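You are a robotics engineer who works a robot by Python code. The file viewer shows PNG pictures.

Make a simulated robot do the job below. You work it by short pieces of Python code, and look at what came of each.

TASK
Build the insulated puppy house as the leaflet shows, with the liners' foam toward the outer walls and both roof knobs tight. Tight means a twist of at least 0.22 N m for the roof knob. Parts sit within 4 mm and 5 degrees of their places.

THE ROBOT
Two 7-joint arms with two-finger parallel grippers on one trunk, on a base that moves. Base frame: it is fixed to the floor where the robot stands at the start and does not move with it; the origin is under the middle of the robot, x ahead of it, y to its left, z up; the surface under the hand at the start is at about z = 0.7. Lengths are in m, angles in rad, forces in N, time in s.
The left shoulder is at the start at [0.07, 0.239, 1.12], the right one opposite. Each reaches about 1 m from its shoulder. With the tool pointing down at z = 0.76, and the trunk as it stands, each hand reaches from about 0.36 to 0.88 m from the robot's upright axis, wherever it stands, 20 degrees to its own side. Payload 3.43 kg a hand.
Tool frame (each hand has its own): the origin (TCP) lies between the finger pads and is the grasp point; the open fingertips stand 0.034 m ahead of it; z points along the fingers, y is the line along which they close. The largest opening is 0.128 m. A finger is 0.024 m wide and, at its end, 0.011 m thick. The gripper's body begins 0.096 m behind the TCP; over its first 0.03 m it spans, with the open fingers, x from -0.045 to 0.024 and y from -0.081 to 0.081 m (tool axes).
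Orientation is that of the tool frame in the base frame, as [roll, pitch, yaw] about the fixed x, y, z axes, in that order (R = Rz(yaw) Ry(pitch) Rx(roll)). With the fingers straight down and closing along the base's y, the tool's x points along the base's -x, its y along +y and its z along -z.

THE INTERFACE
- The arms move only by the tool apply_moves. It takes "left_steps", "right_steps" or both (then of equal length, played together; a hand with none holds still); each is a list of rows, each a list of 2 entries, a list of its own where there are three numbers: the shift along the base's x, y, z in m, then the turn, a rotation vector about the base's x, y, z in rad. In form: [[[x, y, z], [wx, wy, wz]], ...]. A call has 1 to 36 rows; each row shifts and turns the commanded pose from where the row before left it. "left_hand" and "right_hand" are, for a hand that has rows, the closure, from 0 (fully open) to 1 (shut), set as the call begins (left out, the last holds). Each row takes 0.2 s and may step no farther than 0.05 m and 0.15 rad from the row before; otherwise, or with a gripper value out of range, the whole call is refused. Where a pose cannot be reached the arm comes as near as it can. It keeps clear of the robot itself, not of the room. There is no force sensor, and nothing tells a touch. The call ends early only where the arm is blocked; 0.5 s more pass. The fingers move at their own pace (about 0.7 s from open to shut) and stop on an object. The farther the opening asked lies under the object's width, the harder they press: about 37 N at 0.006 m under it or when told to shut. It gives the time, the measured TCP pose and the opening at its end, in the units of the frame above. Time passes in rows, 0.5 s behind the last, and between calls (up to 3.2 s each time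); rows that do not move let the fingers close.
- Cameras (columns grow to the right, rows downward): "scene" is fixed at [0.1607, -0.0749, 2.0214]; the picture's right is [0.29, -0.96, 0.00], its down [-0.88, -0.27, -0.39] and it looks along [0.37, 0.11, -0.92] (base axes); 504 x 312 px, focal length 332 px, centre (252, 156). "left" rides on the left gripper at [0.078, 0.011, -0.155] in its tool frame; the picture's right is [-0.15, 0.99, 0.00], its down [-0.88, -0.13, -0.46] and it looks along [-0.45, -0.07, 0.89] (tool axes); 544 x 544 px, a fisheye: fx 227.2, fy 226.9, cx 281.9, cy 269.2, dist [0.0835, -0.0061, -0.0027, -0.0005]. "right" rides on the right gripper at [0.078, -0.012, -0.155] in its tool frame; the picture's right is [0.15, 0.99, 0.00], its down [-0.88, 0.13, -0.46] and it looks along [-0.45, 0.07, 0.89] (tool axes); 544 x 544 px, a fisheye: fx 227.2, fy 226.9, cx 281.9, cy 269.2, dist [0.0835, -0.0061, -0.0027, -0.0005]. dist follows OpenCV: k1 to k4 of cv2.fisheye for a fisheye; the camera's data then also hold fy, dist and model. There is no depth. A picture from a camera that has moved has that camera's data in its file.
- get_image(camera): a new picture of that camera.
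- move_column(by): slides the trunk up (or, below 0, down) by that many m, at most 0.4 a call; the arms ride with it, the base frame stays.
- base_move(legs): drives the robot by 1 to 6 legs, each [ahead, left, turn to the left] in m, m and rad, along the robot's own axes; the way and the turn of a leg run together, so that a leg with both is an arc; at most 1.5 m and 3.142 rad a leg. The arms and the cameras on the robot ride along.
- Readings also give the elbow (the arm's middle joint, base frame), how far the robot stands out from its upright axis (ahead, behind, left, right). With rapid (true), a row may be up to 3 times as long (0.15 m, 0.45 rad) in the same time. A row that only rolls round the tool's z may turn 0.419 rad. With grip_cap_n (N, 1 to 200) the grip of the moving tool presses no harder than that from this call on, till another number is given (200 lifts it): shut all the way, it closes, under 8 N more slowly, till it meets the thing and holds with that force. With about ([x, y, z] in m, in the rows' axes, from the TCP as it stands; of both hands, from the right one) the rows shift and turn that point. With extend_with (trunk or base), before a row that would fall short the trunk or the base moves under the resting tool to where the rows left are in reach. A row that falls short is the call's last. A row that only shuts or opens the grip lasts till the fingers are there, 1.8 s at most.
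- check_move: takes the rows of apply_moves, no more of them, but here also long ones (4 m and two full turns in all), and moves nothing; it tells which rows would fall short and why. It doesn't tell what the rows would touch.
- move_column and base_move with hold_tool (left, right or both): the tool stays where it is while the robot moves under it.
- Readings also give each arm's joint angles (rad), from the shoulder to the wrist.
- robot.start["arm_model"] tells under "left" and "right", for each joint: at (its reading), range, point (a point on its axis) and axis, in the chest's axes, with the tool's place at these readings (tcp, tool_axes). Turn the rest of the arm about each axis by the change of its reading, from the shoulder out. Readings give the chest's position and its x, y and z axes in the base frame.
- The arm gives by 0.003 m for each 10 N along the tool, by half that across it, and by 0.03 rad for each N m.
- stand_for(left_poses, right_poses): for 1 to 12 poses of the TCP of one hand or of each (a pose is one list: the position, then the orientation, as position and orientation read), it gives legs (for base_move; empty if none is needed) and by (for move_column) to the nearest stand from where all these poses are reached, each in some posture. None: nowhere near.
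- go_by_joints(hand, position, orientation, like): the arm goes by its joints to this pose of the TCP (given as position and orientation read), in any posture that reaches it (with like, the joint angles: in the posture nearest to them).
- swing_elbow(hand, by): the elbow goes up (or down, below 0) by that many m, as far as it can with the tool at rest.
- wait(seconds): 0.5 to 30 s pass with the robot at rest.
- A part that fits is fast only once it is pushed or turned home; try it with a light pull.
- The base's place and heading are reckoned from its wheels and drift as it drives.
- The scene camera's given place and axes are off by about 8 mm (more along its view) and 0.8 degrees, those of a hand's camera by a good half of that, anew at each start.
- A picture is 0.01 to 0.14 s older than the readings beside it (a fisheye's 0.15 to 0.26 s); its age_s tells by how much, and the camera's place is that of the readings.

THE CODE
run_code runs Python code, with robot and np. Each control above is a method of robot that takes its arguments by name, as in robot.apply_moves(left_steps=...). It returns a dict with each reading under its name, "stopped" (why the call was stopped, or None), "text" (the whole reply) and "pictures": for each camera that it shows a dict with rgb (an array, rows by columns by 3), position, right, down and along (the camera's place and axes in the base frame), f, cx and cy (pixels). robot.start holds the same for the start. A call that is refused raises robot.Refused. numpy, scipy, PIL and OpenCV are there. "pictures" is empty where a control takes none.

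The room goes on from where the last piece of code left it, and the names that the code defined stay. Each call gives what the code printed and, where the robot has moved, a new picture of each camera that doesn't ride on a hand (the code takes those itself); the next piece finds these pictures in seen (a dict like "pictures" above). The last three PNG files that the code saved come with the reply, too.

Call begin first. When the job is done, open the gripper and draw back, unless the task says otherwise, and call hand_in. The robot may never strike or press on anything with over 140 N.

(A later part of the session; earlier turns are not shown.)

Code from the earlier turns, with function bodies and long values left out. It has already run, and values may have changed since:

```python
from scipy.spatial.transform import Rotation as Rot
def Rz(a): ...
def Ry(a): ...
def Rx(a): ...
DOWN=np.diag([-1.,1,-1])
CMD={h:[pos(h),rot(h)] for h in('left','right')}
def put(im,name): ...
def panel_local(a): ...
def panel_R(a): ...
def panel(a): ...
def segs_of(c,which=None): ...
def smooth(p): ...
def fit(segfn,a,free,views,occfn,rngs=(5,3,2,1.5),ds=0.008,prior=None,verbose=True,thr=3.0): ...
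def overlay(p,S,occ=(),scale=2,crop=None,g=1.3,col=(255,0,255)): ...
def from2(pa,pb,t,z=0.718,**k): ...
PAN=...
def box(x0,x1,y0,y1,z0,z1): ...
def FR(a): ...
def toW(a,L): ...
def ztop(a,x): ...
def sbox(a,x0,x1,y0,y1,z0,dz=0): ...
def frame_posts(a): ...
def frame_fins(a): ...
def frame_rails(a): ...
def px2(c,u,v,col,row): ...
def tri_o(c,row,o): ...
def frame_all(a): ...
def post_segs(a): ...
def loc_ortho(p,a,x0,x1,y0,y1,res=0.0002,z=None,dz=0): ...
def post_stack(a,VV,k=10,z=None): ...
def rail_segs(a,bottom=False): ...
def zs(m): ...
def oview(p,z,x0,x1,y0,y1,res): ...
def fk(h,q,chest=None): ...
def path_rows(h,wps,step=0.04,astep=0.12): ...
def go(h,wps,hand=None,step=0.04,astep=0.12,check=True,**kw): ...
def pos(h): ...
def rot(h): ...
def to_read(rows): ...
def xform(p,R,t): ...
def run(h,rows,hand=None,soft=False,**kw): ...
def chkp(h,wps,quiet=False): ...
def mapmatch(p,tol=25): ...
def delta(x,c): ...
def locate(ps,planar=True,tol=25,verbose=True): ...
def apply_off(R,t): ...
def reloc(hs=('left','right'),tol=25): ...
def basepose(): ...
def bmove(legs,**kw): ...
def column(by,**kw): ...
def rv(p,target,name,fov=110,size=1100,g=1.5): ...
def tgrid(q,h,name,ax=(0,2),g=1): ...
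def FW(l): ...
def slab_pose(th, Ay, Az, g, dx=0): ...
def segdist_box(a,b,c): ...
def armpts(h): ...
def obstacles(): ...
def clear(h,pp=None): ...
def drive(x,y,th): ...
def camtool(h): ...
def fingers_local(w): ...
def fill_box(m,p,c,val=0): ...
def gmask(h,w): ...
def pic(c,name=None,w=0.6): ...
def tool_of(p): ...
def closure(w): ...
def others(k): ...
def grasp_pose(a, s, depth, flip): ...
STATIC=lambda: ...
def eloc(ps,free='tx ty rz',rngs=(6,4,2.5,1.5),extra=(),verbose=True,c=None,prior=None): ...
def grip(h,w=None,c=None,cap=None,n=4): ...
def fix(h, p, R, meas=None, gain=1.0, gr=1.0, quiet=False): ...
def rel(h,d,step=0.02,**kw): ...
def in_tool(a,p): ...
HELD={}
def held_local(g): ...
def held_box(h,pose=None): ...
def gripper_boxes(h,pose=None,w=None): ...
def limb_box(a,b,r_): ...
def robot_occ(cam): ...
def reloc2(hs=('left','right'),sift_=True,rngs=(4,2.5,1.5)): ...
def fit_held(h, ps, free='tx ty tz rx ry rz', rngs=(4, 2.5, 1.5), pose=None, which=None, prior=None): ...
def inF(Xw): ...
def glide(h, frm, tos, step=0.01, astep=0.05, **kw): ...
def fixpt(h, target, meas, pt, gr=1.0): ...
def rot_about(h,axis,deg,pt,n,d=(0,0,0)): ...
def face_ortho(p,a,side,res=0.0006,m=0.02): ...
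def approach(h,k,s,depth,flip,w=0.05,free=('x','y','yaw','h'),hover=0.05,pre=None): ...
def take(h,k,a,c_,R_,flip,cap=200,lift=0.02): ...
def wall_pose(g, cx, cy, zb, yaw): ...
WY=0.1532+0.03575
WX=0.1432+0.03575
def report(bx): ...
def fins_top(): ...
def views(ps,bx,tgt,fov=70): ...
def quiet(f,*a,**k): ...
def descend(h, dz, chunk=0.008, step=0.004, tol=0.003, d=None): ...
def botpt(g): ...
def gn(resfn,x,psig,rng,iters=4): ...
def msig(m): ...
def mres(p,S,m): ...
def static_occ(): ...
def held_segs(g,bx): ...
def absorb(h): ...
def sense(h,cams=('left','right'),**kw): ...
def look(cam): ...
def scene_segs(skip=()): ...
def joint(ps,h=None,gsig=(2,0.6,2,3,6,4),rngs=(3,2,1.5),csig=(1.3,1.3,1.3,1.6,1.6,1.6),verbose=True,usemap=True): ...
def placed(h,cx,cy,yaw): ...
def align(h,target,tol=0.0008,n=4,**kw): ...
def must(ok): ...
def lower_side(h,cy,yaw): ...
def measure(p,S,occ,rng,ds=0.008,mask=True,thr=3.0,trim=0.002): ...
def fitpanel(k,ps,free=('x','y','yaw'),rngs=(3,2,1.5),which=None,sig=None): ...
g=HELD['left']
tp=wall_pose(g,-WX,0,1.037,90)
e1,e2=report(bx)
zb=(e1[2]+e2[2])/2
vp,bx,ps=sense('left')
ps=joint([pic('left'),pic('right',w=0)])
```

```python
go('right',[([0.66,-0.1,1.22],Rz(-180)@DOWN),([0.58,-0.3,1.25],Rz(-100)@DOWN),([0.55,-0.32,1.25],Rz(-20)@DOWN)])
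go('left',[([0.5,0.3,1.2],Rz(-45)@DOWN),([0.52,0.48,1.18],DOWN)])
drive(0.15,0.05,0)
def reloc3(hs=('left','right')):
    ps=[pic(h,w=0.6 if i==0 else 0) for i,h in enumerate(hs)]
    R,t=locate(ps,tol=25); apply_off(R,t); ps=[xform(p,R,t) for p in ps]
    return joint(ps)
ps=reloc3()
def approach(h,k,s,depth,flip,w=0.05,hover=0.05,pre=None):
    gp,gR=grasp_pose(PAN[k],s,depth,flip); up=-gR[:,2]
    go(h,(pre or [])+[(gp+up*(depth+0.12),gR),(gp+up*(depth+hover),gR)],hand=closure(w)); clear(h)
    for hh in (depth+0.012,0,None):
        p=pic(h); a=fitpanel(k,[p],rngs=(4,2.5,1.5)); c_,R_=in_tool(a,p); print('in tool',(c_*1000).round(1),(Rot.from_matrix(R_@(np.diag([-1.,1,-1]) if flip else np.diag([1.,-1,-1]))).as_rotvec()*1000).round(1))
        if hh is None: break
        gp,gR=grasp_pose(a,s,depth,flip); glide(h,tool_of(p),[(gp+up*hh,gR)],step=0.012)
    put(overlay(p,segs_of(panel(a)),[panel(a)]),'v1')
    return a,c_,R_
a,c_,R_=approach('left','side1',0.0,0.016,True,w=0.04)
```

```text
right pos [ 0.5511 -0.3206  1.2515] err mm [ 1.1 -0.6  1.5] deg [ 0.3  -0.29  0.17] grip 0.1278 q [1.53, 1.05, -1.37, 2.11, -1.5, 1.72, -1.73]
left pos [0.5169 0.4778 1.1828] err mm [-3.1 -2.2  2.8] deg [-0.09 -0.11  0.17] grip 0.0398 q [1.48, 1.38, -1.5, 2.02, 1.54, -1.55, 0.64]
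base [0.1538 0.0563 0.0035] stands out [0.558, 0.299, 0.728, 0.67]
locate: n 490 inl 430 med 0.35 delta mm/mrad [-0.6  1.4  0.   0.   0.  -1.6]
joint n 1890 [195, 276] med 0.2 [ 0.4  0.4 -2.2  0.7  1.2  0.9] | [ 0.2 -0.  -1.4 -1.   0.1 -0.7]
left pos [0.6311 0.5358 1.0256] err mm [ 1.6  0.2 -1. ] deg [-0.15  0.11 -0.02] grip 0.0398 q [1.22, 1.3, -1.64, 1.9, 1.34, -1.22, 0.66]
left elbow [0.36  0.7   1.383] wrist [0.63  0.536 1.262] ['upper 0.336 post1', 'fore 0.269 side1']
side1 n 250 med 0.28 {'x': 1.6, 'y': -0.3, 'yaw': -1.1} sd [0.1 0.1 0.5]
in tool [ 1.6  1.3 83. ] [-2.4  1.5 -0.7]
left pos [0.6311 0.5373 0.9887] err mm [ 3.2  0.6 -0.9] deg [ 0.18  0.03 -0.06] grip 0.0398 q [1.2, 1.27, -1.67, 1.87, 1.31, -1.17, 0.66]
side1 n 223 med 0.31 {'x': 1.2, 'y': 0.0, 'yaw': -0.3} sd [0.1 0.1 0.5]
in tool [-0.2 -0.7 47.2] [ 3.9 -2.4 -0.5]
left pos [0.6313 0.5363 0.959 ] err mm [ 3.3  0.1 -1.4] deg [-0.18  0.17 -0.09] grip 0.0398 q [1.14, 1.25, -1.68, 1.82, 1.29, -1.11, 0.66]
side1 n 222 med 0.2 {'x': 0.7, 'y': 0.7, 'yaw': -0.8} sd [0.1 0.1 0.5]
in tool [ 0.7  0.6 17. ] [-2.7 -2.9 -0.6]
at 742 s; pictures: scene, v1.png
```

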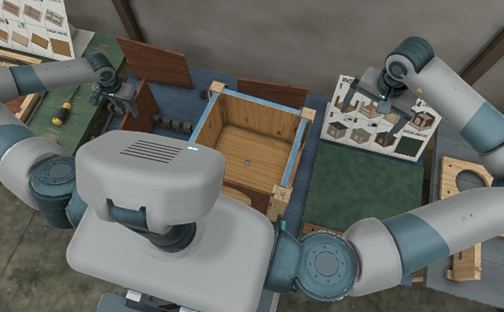

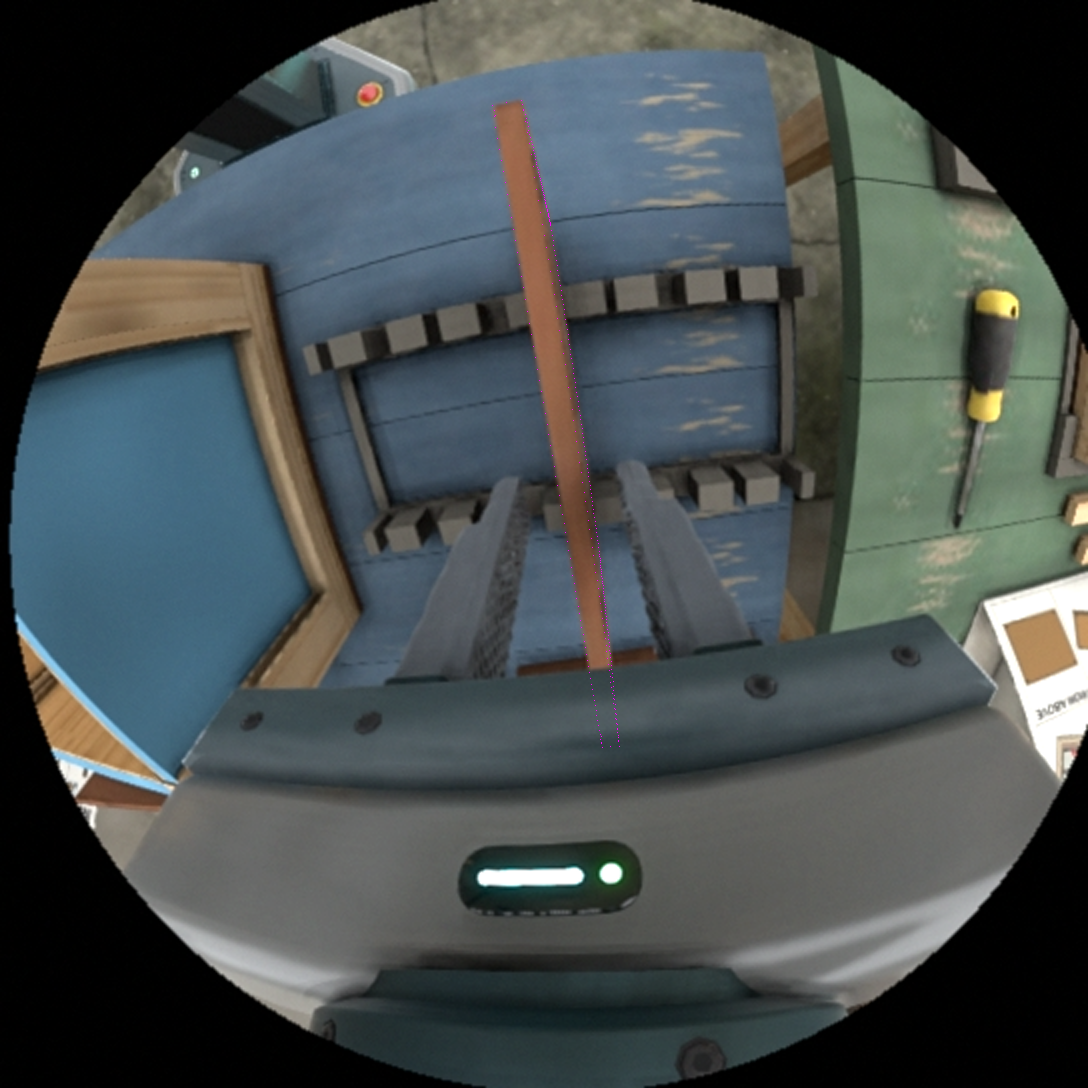

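```python
take('left','side1',a,c_,R_,True); g=HELD['left']
go('left',[(CMD['left'][0]+[0,0,0.05],None)],step=0.01)
go('left',[([0.631,0.536,1.345],None),([0.76,0.35,1.345],Rz(-46)@DOWN),wall_pose(g,WX,0,1.09,90)],step=0.02,astep=0.05); clear('left')
go('left',[wall_pose(g,WX,0,1.01,90)],step=0.01)
go('right',[([0.66,-0.15,1.24],DOWN),([0.64,0.0,1.2],Ry(-10)@DOWN),([0.63,0.04,1.19],Rz(5)@Ry(-30)@DOWN)]); clear('right')
vp,bx,ps=sense('left',gsig=(2,0.8,2,8,12,6)); report(bx); views(ps[1:],bx,FW([WX,0,1.0]),fov=80)
```

```text
grip 0.0178
grip 0.0097
left pos [0.63   0.5376 0.9795] err mm [ 2.   0.8 -0.9] deg [-0.3   0.28 -0.09] grip 0.0097 q [1.17, 1.27, -1.66, 1.86, 1.31, -1.15, 0.65]
{'R': array([[ 1.    , -0.    , -0.0029],
       [ 0.    ,  1.    , -0.    ],
       [ 0.0029,  0.    ,  1.    ]]), 'c': array([0.0003, 0.    , 0.1311]), 't': 0.009902861368930595, 'L': 0.22820384628748072, 'w': 0.3, 'dh': 0, 'name': 'side1'}
left pos [0.63   0.5372 1.0295] err mm [ 2.   0.4 -0.9] deg [-0.18  0.28 -0.09] grip 0.0097 q [1.23, 1.31, -1.61, 1.92, 1.36, -1.25, 0.65]
left pos [0.8072 0.0606 1.3338] err mm [ 1.7 -2.8 -1.4] deg [ 0.05 -0.15  0.24] grip 0.0097 q [1.75, 0.21, -1.46, 1.36, 1.7, -1.75, -0.44]
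left elbow [0.647 0.35  1.506] wrist [0.805 0.059 1.57 ] ['upper 0.324 post1', 'fore 0.433 post1']
left pos [0.8069 0.0618 1.2548] err mm [ 1.5 -1.6 -0.4] deg [ 0.17 -0.16  0.12] grip 0.0097 q [1.63, 0.23, -1.5, 1.42, 1.61, -1.66, -0.42]
right pos [0.631  0.0384 1.1897] err mm [ 1.  -1.6 -0.3] deg [-0.07  0.43 -0.18] grip 0.1278 q [1.5, 0.32, -1.63, 2.37, -2.16, 1.76, -1.22]
right elbow [ 0.643 -0.284  1.399] wrist [0.514 0.029 1.395] ['upper 0.302 post0', 'fore 0.294 post0']
joint n 1475 [69, 200] med 0.17 [-1.3  0.8  0.4  0.2 -0.3  0.6] | [-1.   0.4  0.9  0.2 -0.9  2.3] | [-0.2 -0.2  0.3  2.  -0.7  1.1]
bottom ends [ 179.6 -150.3 1008.4] [ 178.5  149.7 1009.1] mid [ 179.1   -0.3 1008.7] top mid [ 178.7   -0.9 1237. ]
at 768 s; pictures: scene, v1.png
```

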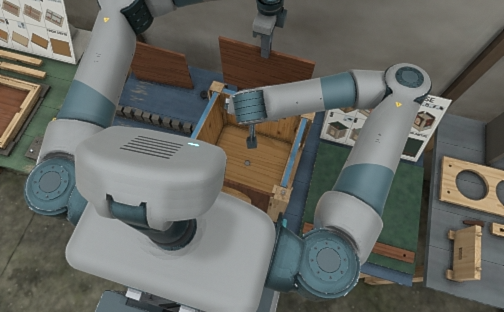

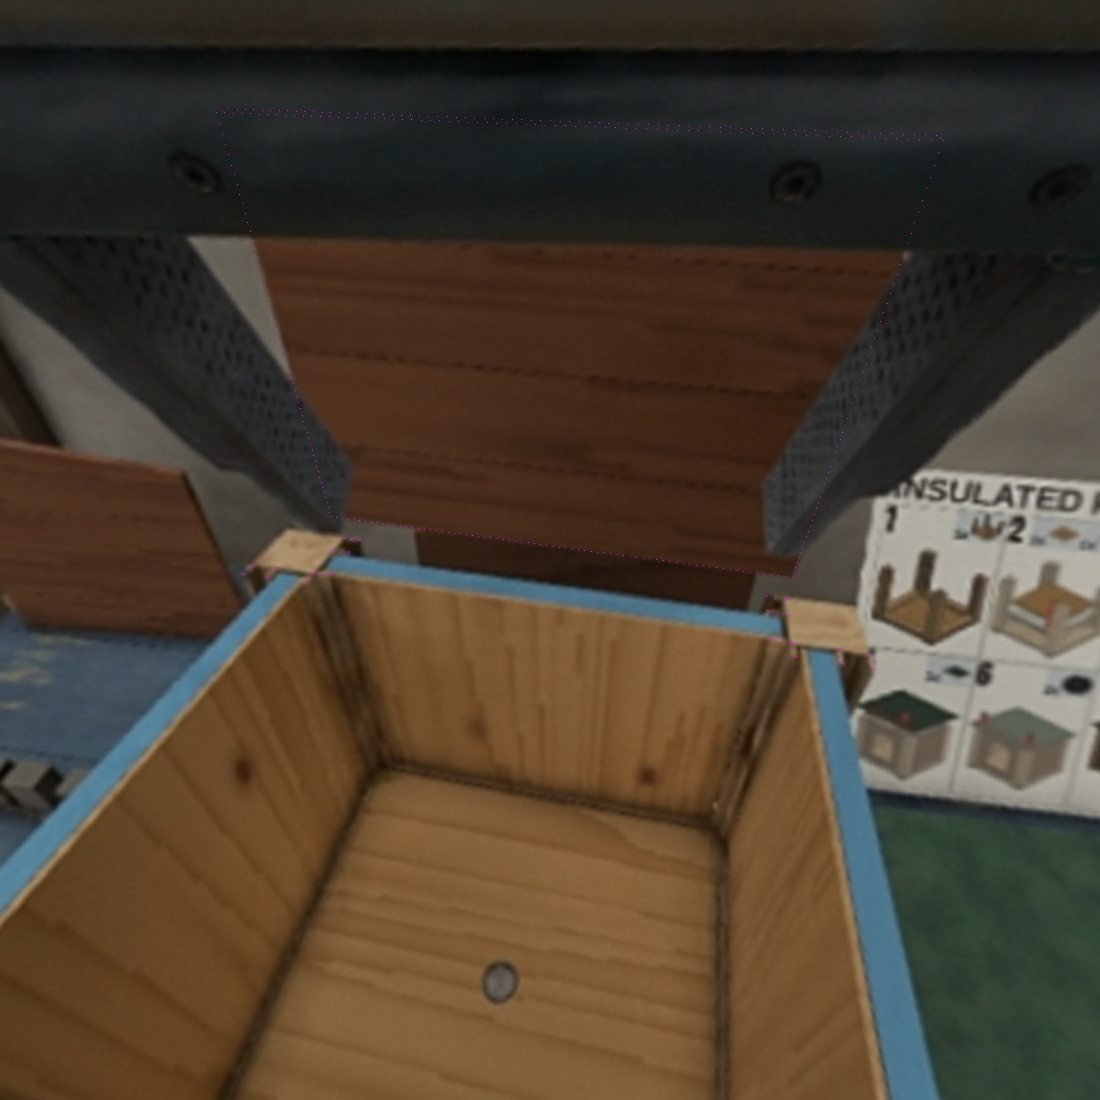

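```python
GS=dict(gsig=(2,0.8,2,8,12,6))
tp=wall_pose(g,WX,0,0.987,90); rel('left',tp[0]+tp[1]@botpt(g)-(vp[0]+vp[1]@botpt(g)),step=0.005,quiet=True)
vp,bx,ps=align('left',tp,**GS)
must(descend('left',0.02,chunk=0.005))
vp,bx,ps=sense('left',**GS); report(bx)
must(descend('left',0.10,chunk=0.025,step=0.008))
vp,bx,ps=sense('left',**GS); report(bx); clear('left')
must(descend('left',0.085,chunk=0.025,step=0.008))
vp,bx,ps=sense('left',**GS); report(bx); print('tip z',tool_of(ps[0])[0][2]-0.034)
views(ps[1:],bx,FW([WX,0,0.98]),fov=60)
```

```text
joint n 1436 [62, 202] med 0.16 [-1.4  0.  -0.4 -0.3  0.3  0.4] | [-1.   0.3  0.9  0.3 -0.7  2.4] | [-0.1 -0.2 -0.   1.9 -2.8  1. ]
bottom ends [ 179.7 -150.1  987.2] [178.7 149.9 987. ] mid [179.2  -0.1 987.1] top mid [ 179.     0.  1215.3]
down 0.02 lag -0.3 turn [0.   0.11 0.  ]
joint n 1322 [42, 197] med 0.16 [-1.5  1.6 -1.1  1.  -0.4 -0.8] | [-1.   0.1  0.8  0.4 -1.1  2.4] | [-0.2 -0.  -0.5  3.2 -4.   0.9]
bottom ends [ 179.  -151.1  967.5] [178.  148.9 967. ] mid [178.5  -1.1 967.3] top mid [ 178.7   -0.7 1195.5]
down 0.1 lag 1.6 turn [-0.11  0.    0.  ]
joint n 1245 [7, 200] med 0.16 [-2.9  2.6 -1.3  1.7  2.4 -1.4] | [-1.1  0.   0.6  0.4 -1.4  2.5] | [-0.6 -0.  -1.1  4.3 -3.7  1.5]
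bottom ends [ 178.5 -150.6  868.5] [177.8 149.4 868.2] mid [178.1  -0.6 868.4] top mid [ 178.6   -0.4 1096.6]
left elbow [0.648 0.362 1.379] wrist [0.804 0.064 1.35 ] ['upper 0.278 post1', 'fore 0.318 post1']
down 0.085 lag -0.8 turn [0.   0.11 0.  ]
joint n 1265 [3, 202] med 0.18 [-2.   0.2 -1.5  2.8  2.9 -1.9] | [-1.   0.4  0.9  0.4 -1.2  2.2] | [-0.8 -0.1 -1.4  3.8 -1.8  1.8]
bottom ends [ 178.2 -150.2  783.5] [178.1 149.8 784.3] mid [178.2  -0.2 783.9] top mid [ 178.9   -0.8 1012.1]
tip z 0.9937017710017724
at 785 s; pictures: scene, v1.png
```

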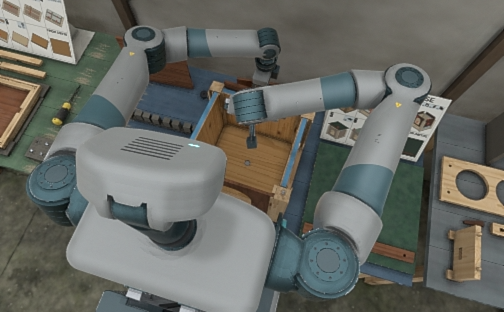

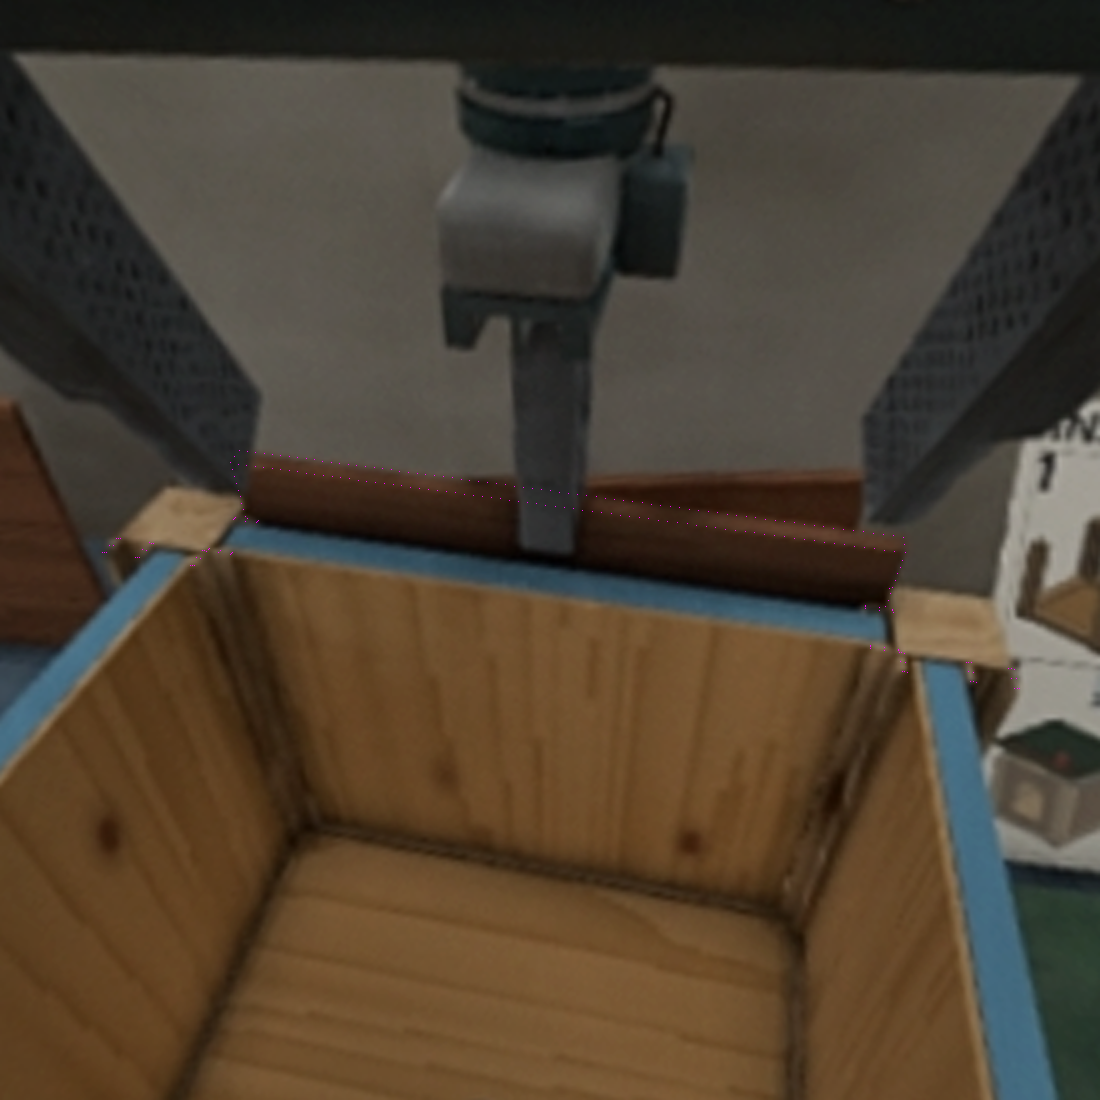

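```python
must(descend('left',0.013,chunk=0.005,step=0.003))
def ease(h):
    for cap in(6,3,2,1):
        grip(h,c=1,cap=cap,n=4)
    grip(h,w=0.016,n=2); grip(h,w=0.03,cap=200,n=2)
ease('left')
placed('left',WX,0,90)
rel('left',[0,0,0.09])
ps=joint([pic('left'),pic('right',w=0)])
a=fitpanel('side1',ps,('x','y','z'),which=[4,5,6,7]); print(inF([a['x'],a['y'],a['z']]))
views(ps,panel(PAN['side1']),FW([WX,0,0.97]),fov=80)
```

```text
down 0.013 lag 1.0 turn [-0.11  0.   -0.11]
grip 0.0098
grip 0.0099
grip 0.0099
grip 0.0099
grip 0.0161
grip 0.0302
left pos [0.8058 0.0624 1.1058] err mm [ 0.5 -1.3  0.3] deg [-0.13 -0.49  0.12] grip 0.0302 q [1.44, 0.23, -1.6, 1.41, 1.44, -1.49, -0.43]
joint n 1078 [7, 200] med 0.17 [-2.2  1.  -0.   0.4  1.8  0.4] | [-0.9  0.4  0.9  0.1 -0.5  2.1]
side1 n 253 med 0.56 {'x': -0.3, 'y': -1.5, 'z': 5.0} sd [0.1 0.1 0.2]
[ 0.1788 -0.0016  0.7528]
at 794 s; pictures: scene, v1.png, v2.png
```

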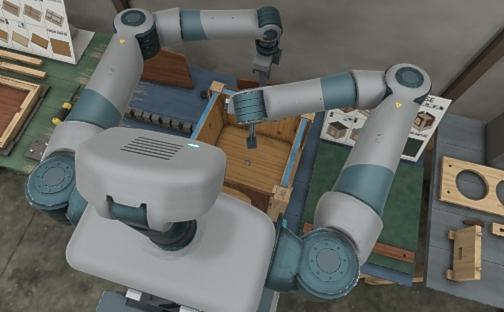

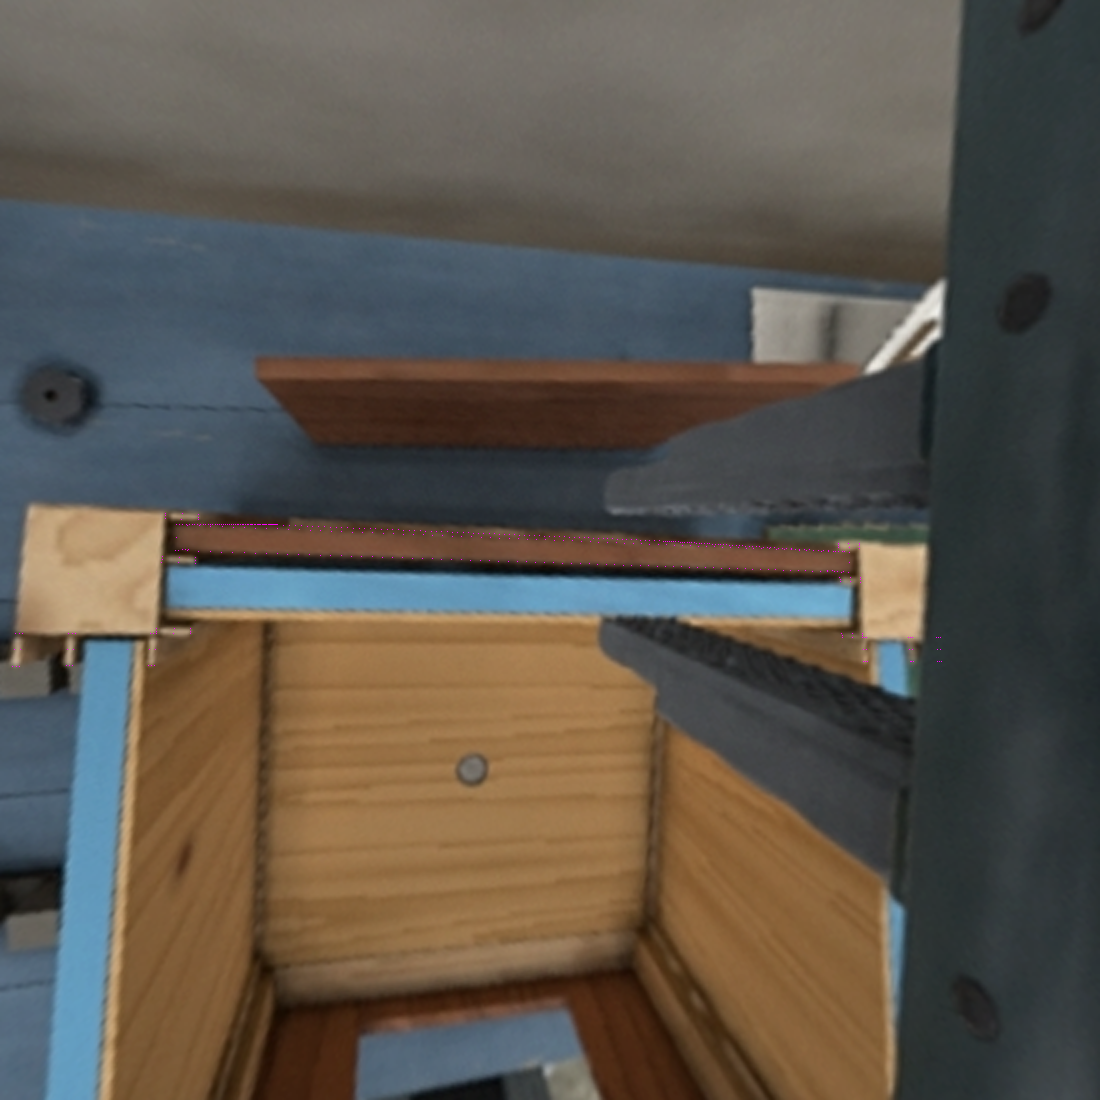

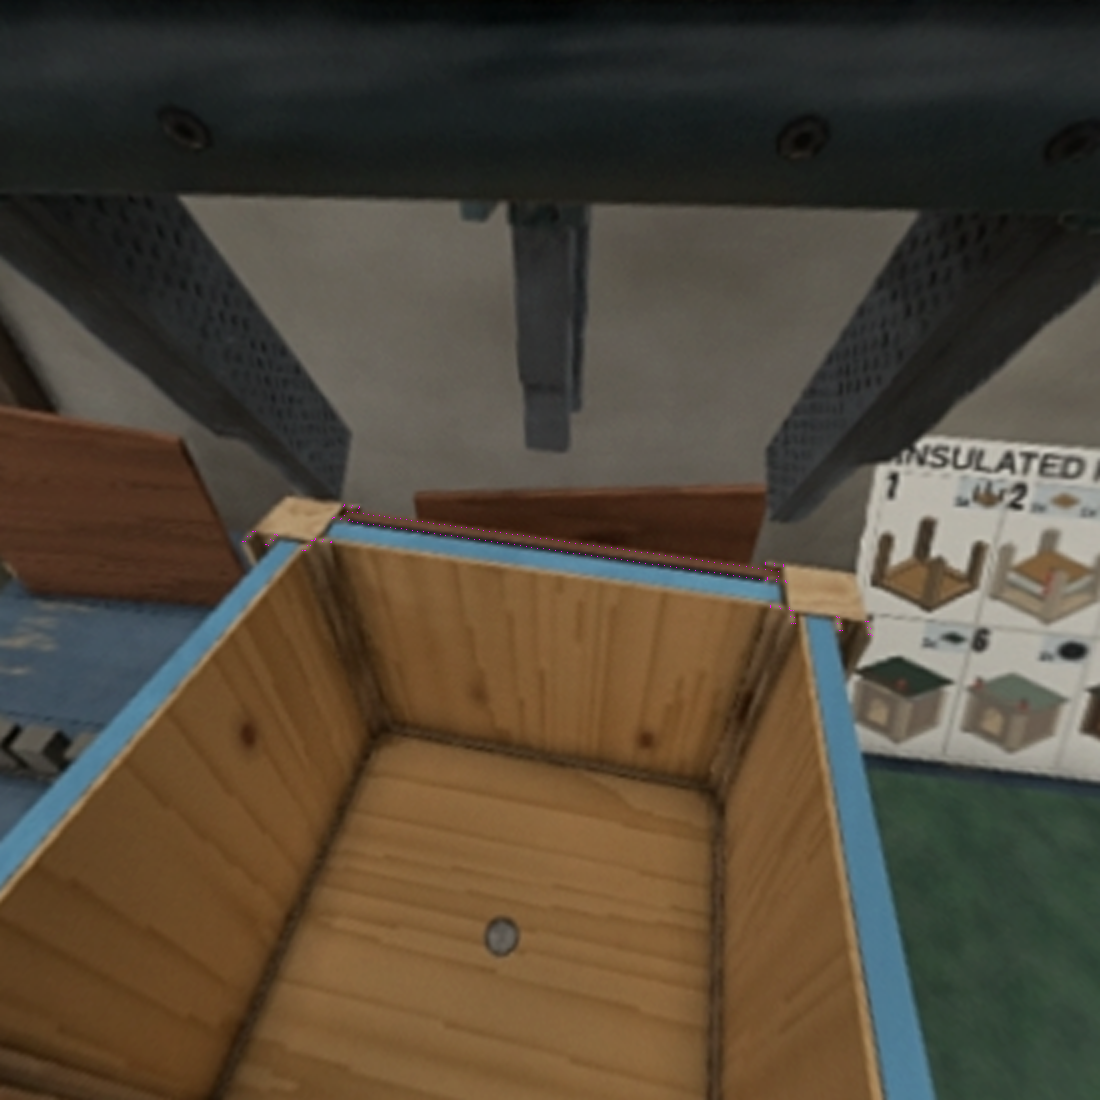

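```python
go('right',[([0.64,0.0,1.22],Ry(-10)@DOWN),([0.66,-0.2,1.25],DOWN),([0.6,-0.36,1.25],Rz(-90)@DOWN),([0.56,-0.38,1.25],Rz(-175)@DOWN)])
rel('left',[0,0.05,0.06])
drive(0.2,0.0,0)
ps=reloc3()
a,c_,R_=approach('left','wallB',-0.0036,0.016,False,w=0.04)
```

```text
right pos [ 0.5597 -0.3836  1.2504] err mm [-0.3 -3.6  0.4] deg [ 0.33 -0.14  0.04] grip 0.1278 q [1.44, 1.45, -1.27, 2.26, -1.47, 1.7, 0.73]
left pos [0.8056 0.1117 1.1647] err mm [ 0.3 -2.  -0.8] deg [ 0.11 -0.27  0.01] grip 0.0302 q [1.51, 0.34, -1.55, 1.5, 1.51, -1.57, -0.46]
base [ 0.1971 -0.0025  0.0049] stands out [0.719, 0.299, 0.423, 0.737]
locate: n 278 inl 209 med 0.47 delta mm/mrad [-2.  -0.   0.   0.   0.  -0.3]
joint n 1040 [10, 235] med 0.25 [ 0.5 -0.9 -2.5  1.3  1.2  1.1] | [ 2.1 -0.2 -1.6  1.   2.6 -0. ]
left pos [0.8902 0.0453 1.0412] err mm [ 1.1 -2.8  0.2] deg [-0.06 -0.03  0.05] grip 0.0398 q [1.35, 0.25, -1.61, 1.23, 1.4, -1.41, -0.56]
left elbow [0.683 0.307 1.336] wrist [0.889 0.046 1.277] ['upper 0.253 post1', 'fore 0.262 side1']
wallB n 210 med 0.17 {'x': 1.4, 'y': -0.9, 'yaw': -0.1} sd [0.1 0.2 0.5]
in tool [ 4.8 -0.3 85. ] [-1.7  0.4  0.7]
left pos [0.8901 0.0494 1.0028] err mm [1.6 0.2 0.2] deg [-0.08  0.13  0.09] grip 0.0398 q [1.3, 0.23, -1.62, 1.18, 1.36, -1.37, -0.58]
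wallB n 241 med 0.21 {'x': -0.1, 'y': 0.2, 'yaw': -0.8} sd [0.1 0.1 0.5]
in tool [ 3.6 -1.1 47.1] [-2.5 -0.2  1.3]
left pos [0.8879 0.0469 0.9732] err mm [ 0.5 -2.2 -0.7] deg [-0.01  0.03  0.1 ] grip 0.0398 q [1.26, 0.22, -1.63, 1.14, 1.33, -1.33, -0.59]
wallB n 201 med 0.41 {'x': 1.0, 'y': -1.6, 'yaw': -0.3} sd [0.1 0.1 0.6]
in tool [ 4.   1.1 17.9] [ 1.2 -2.8  2. ]
at 812 s; pictures: scene, v1.png
```

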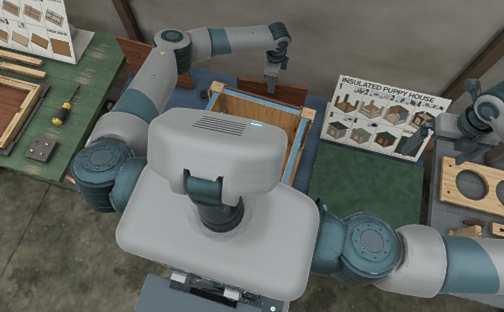

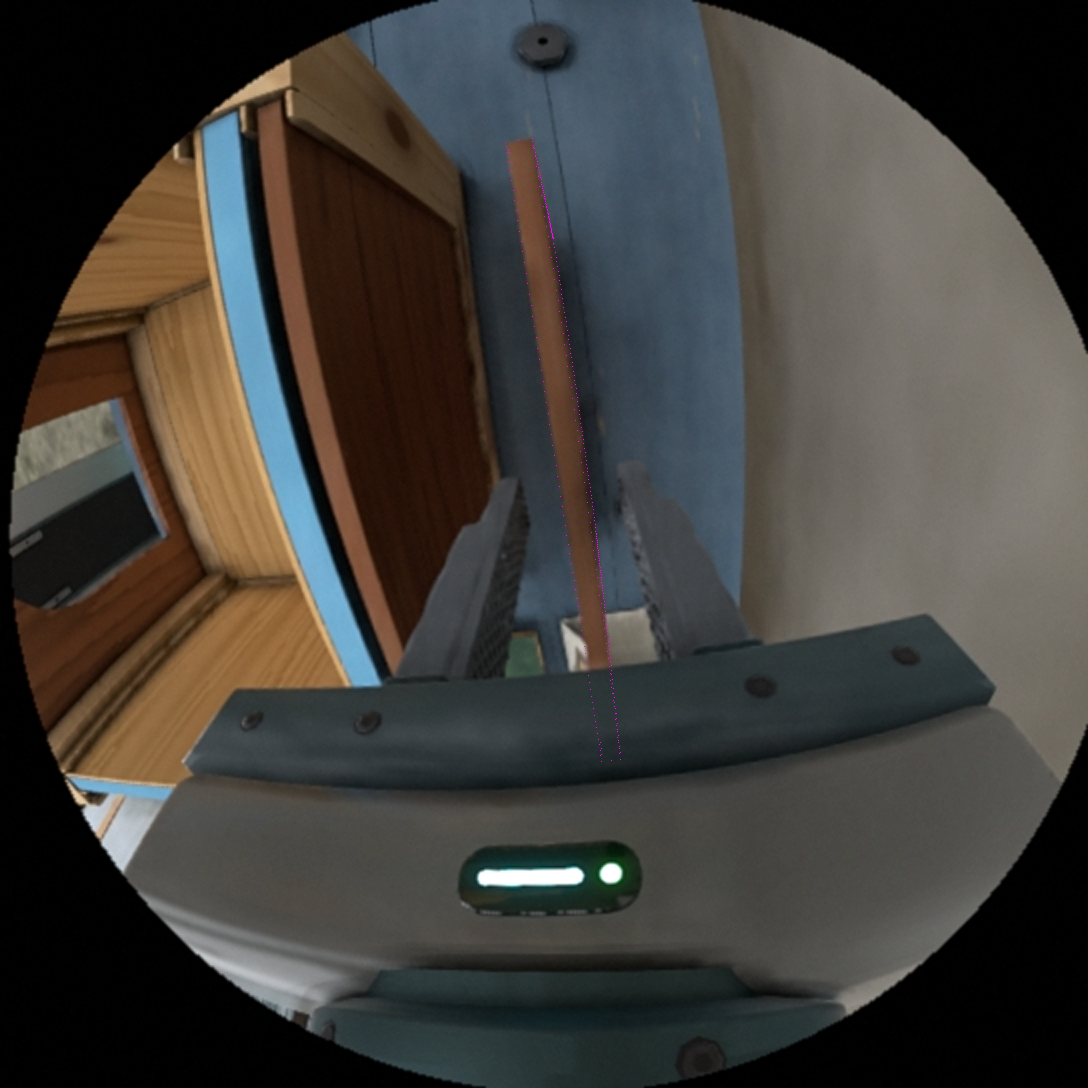

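```python
take('left','wallB',a,c_,R_,False); g=HELD['left']
go('left',[(CMD['left'][0]+[0,0,0.375],None)],step=0.02)
go('left',[([0.76,-0.03,1.37],Rz(-135)@DOWN),wall_pose(g,0,-WY,1.095,0)],step=0.02,astep=0.05); clear('left')
go('left',[wall_pose(g,0,-WY,1.05,0)],step=0.01)
go('right',[([0.58,-0.38,1.22],Rx(25)@Rz(-180)@DOWN),([0.56,-0.35,1.14],Rx(50)@Rz(-180)@DOWN)]); clear('right')
vp,bx,ps=sense('left',**GS); report(bx); views(ps[1:],bx,FW([0,-WY,1.03]),fov=80)
```

```text
grip 0.0178
grip 0.0094
left pos [0.8899 0.048  0.9938] err mm [ 1.4 -1.1 -0.1] deg [0.21 0.22 0.04] grip 0.0094 q [1.3, 0.22, -1.64, 1.17, 1.37, -1.35, -0.58]
{'R': array([[ 1.    , -0.    , -0.0028],
       [ 0.    ,  1.    , -0.    ],
       [ 0.0028,  0.    ,  1.    ]]), 'c': array([0.0036, 0.    , 0.1444]), 't': 0.01, 'L': 0.253, 'w': 0.28, 'dh': -0.0392, 'name': 'wallB'}
left pos [0.8904 0.0464 1.3688] err mm [ 1.9 -2.8 -0.1] deg [ 0.22  0.22 -0.07] grip 0.0094 q [1.76, 0.24, -1.41, 1.22, 1.67, -1.82, -0.55]
left pos [ 0.6143 -0.1187  1.3673] err mm [ 0.1 -2.2  1.4] deg [0.27 0.09 0.27] grip 0.0094 q [1.83, 0.01, -1.33, 1.83, 1.88, -1.73, -1.31]
left elbow [0.683 0.205 1.542] wrist [ 0.613 -0.12   1.603] ['upper 0.319 post1', 'fore 0.480 post1']
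left pos [ 0.6157 -0.1176  1.3217] err mm [ 1.5 -1.1  0.8] deg [0.21 0.09 0.27] grip 0.0094 q [1.76, 0.01, -1.39, 1.88, 1.8, -1.69, -1.29]
right pos [ 0.562  -0.3522  1.1392] err mm [ 2.  -2.2 -0.8] deg [-0.18  0.29 -0.14] grip 0.1278 q [1.08, 1.61, -1.51, 2.14, -0.84, 0.91, 0.07]
right elbow [ 0.282 -0.674  1.418] wrist [ 0.562 -0.533  1.291] ['upper 0.332 post0', 'fore 0.423 post0']
joint n 1479 [237, 81] med 0.2 [-0.1  1.  -0.7 -0.4  1.4  1.2] | [ 2.8  1.9 -0.9 -0.  -0.1  0.5] | [ 1.  -0.1  0.9  2.1 -3.  -1. ]
bottom ends [-138.2 -190.2 1051. ] [ 141.8 -188.6 1049.5] mid [   1.8 -189.4 1050.2] top mid [   3.2 -190.6 1303.2]
at 833 s; pictures: scene, v1.png
```

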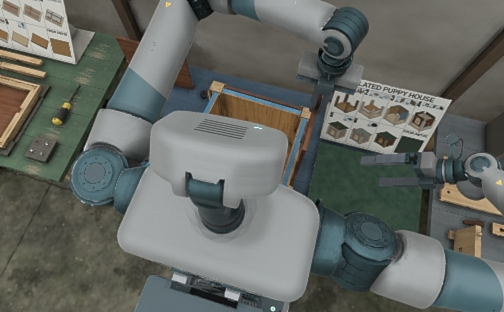

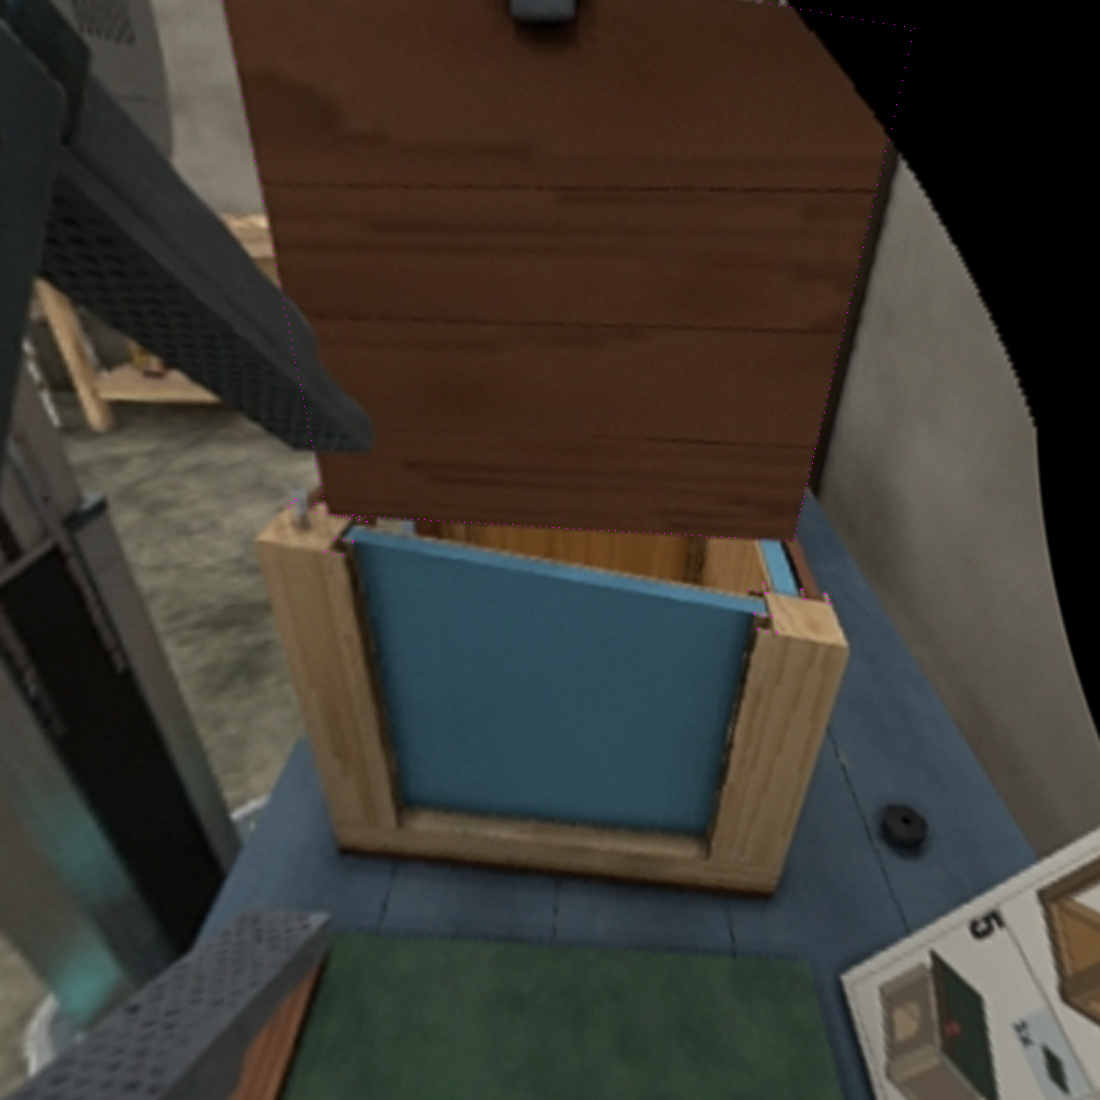

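```python
import inspect
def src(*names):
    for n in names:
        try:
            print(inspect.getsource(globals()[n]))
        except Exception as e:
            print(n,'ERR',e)
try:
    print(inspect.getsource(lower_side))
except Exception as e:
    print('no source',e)
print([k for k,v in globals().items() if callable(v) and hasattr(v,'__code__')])
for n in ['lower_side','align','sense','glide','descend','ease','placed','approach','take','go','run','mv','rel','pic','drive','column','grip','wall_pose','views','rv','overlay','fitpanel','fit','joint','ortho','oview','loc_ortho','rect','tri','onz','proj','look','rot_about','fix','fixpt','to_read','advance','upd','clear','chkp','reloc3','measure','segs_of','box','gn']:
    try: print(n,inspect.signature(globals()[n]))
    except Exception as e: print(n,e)
print(GS, HELD)
```

```text
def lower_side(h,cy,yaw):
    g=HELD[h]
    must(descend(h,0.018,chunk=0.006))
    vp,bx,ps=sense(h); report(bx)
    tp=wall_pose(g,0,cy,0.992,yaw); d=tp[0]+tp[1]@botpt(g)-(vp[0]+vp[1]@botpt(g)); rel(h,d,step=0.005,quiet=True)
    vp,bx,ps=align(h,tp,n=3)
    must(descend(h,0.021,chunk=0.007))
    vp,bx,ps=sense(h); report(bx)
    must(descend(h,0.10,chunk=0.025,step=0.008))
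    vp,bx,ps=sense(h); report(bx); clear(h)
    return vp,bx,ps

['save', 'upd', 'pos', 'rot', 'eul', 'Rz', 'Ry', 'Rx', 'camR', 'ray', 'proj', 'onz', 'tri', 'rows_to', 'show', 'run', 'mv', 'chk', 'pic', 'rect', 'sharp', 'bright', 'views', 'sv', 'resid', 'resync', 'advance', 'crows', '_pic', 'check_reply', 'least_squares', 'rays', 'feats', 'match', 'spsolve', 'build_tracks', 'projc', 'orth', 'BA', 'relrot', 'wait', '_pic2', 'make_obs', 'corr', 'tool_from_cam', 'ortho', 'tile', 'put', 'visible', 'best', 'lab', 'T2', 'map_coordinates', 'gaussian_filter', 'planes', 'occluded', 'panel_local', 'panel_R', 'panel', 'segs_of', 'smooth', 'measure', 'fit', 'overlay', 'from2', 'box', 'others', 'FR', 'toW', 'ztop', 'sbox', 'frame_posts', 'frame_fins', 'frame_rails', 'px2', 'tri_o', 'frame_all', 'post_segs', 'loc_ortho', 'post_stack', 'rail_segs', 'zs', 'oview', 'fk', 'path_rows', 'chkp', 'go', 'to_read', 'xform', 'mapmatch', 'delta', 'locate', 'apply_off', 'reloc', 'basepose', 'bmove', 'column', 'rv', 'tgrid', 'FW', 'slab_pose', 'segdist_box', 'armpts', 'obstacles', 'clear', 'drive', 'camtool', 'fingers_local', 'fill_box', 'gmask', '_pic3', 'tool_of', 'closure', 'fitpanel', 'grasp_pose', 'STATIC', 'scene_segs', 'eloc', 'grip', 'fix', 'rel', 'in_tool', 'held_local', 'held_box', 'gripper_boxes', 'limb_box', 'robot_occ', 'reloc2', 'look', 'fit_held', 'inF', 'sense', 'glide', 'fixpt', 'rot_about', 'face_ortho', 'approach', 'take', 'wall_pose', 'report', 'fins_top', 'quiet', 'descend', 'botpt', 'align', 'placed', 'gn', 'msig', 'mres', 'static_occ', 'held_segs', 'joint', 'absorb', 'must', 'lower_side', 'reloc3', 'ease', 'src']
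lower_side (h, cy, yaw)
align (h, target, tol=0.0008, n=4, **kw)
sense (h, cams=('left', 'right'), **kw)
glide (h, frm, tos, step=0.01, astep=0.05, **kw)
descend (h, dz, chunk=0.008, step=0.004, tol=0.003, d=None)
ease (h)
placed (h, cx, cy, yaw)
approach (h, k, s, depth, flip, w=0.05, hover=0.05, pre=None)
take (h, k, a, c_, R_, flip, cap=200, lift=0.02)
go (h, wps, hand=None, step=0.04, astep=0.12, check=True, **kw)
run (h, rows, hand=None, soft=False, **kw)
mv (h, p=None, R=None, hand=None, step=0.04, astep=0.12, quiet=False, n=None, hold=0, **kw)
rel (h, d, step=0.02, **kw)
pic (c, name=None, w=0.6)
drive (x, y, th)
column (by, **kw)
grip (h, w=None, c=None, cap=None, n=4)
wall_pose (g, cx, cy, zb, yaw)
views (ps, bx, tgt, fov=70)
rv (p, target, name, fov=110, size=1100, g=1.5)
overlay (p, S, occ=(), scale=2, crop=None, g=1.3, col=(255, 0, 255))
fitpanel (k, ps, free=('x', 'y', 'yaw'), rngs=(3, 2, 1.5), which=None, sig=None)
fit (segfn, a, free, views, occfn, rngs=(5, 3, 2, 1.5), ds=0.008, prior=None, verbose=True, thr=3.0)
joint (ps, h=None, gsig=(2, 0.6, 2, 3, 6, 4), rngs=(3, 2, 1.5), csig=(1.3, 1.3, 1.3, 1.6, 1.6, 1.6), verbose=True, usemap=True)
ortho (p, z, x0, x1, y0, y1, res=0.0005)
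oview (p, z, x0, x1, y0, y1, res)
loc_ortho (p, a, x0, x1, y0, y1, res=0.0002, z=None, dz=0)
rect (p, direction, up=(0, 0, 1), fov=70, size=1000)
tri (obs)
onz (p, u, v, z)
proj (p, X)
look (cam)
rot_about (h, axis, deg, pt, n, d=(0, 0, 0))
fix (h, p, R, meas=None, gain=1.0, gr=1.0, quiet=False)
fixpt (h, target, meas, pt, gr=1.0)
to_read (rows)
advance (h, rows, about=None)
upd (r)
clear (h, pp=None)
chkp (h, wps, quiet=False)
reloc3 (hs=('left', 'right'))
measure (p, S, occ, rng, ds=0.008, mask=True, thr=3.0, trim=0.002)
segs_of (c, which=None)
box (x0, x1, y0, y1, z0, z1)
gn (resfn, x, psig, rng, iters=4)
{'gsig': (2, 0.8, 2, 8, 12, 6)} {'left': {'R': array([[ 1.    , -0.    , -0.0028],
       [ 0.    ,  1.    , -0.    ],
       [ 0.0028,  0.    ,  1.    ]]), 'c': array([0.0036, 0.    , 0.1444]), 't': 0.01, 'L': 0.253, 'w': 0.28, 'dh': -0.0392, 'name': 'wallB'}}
at 833 s; pictures: none, as the robot has not moved
```

```python
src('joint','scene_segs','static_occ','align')
g=HELD['left']
tp=wall_pose(g,0,-WY,1.031,0); glide('left',vp,[tp],step=0.005); vp,bx,ps=align('left',tp,**GS)
report(bx); views(ps,bx,FW([-0.14,-WY,1.02]),fov=80)
```

```text
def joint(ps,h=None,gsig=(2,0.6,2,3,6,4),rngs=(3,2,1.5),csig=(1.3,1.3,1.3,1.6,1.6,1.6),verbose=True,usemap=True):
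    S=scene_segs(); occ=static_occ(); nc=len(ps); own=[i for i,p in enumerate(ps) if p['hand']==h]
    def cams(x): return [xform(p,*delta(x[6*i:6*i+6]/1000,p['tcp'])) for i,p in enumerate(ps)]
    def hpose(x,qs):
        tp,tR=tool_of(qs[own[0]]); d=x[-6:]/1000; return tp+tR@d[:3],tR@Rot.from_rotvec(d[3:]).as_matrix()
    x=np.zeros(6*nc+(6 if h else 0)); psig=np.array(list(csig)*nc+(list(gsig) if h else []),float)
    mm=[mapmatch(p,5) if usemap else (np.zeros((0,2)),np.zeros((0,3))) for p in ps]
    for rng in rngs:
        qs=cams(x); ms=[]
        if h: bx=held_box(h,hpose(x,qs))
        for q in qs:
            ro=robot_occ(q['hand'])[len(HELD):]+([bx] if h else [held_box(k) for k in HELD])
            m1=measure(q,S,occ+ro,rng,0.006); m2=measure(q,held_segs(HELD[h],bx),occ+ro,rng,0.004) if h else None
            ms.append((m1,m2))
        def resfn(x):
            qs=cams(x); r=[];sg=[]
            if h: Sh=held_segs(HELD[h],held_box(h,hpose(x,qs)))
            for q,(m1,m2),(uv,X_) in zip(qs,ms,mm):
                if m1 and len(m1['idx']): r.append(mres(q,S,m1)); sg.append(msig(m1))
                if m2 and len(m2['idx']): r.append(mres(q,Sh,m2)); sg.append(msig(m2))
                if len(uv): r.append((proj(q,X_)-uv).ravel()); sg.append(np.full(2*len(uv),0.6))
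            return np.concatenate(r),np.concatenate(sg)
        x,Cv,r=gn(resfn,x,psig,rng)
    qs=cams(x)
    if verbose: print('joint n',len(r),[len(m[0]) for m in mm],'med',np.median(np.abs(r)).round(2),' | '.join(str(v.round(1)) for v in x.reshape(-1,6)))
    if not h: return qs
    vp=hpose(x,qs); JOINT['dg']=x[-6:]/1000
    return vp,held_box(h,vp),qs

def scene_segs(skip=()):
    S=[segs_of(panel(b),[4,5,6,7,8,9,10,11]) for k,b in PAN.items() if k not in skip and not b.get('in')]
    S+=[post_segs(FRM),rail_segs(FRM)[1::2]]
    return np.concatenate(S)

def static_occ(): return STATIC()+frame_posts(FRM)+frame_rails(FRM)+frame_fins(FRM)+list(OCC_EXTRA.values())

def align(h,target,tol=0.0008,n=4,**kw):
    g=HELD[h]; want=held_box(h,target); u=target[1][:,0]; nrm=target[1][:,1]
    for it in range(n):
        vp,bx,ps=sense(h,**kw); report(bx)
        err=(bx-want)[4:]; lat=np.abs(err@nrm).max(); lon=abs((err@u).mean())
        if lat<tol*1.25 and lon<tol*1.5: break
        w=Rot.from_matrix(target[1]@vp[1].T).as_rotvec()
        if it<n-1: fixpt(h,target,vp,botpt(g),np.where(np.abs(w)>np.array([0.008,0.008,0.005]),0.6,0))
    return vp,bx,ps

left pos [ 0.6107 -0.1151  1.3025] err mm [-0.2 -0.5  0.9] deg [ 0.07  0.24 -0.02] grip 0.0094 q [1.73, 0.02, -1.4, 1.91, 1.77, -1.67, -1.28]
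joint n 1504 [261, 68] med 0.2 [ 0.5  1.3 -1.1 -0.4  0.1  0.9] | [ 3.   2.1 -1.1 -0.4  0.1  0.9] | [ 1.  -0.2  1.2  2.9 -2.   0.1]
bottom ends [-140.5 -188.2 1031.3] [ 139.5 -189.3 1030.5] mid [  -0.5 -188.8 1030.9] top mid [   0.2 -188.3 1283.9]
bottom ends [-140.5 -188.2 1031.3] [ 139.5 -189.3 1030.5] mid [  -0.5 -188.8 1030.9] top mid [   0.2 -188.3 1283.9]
at 835 s; pictures: scene, v1.png, v2.png
```

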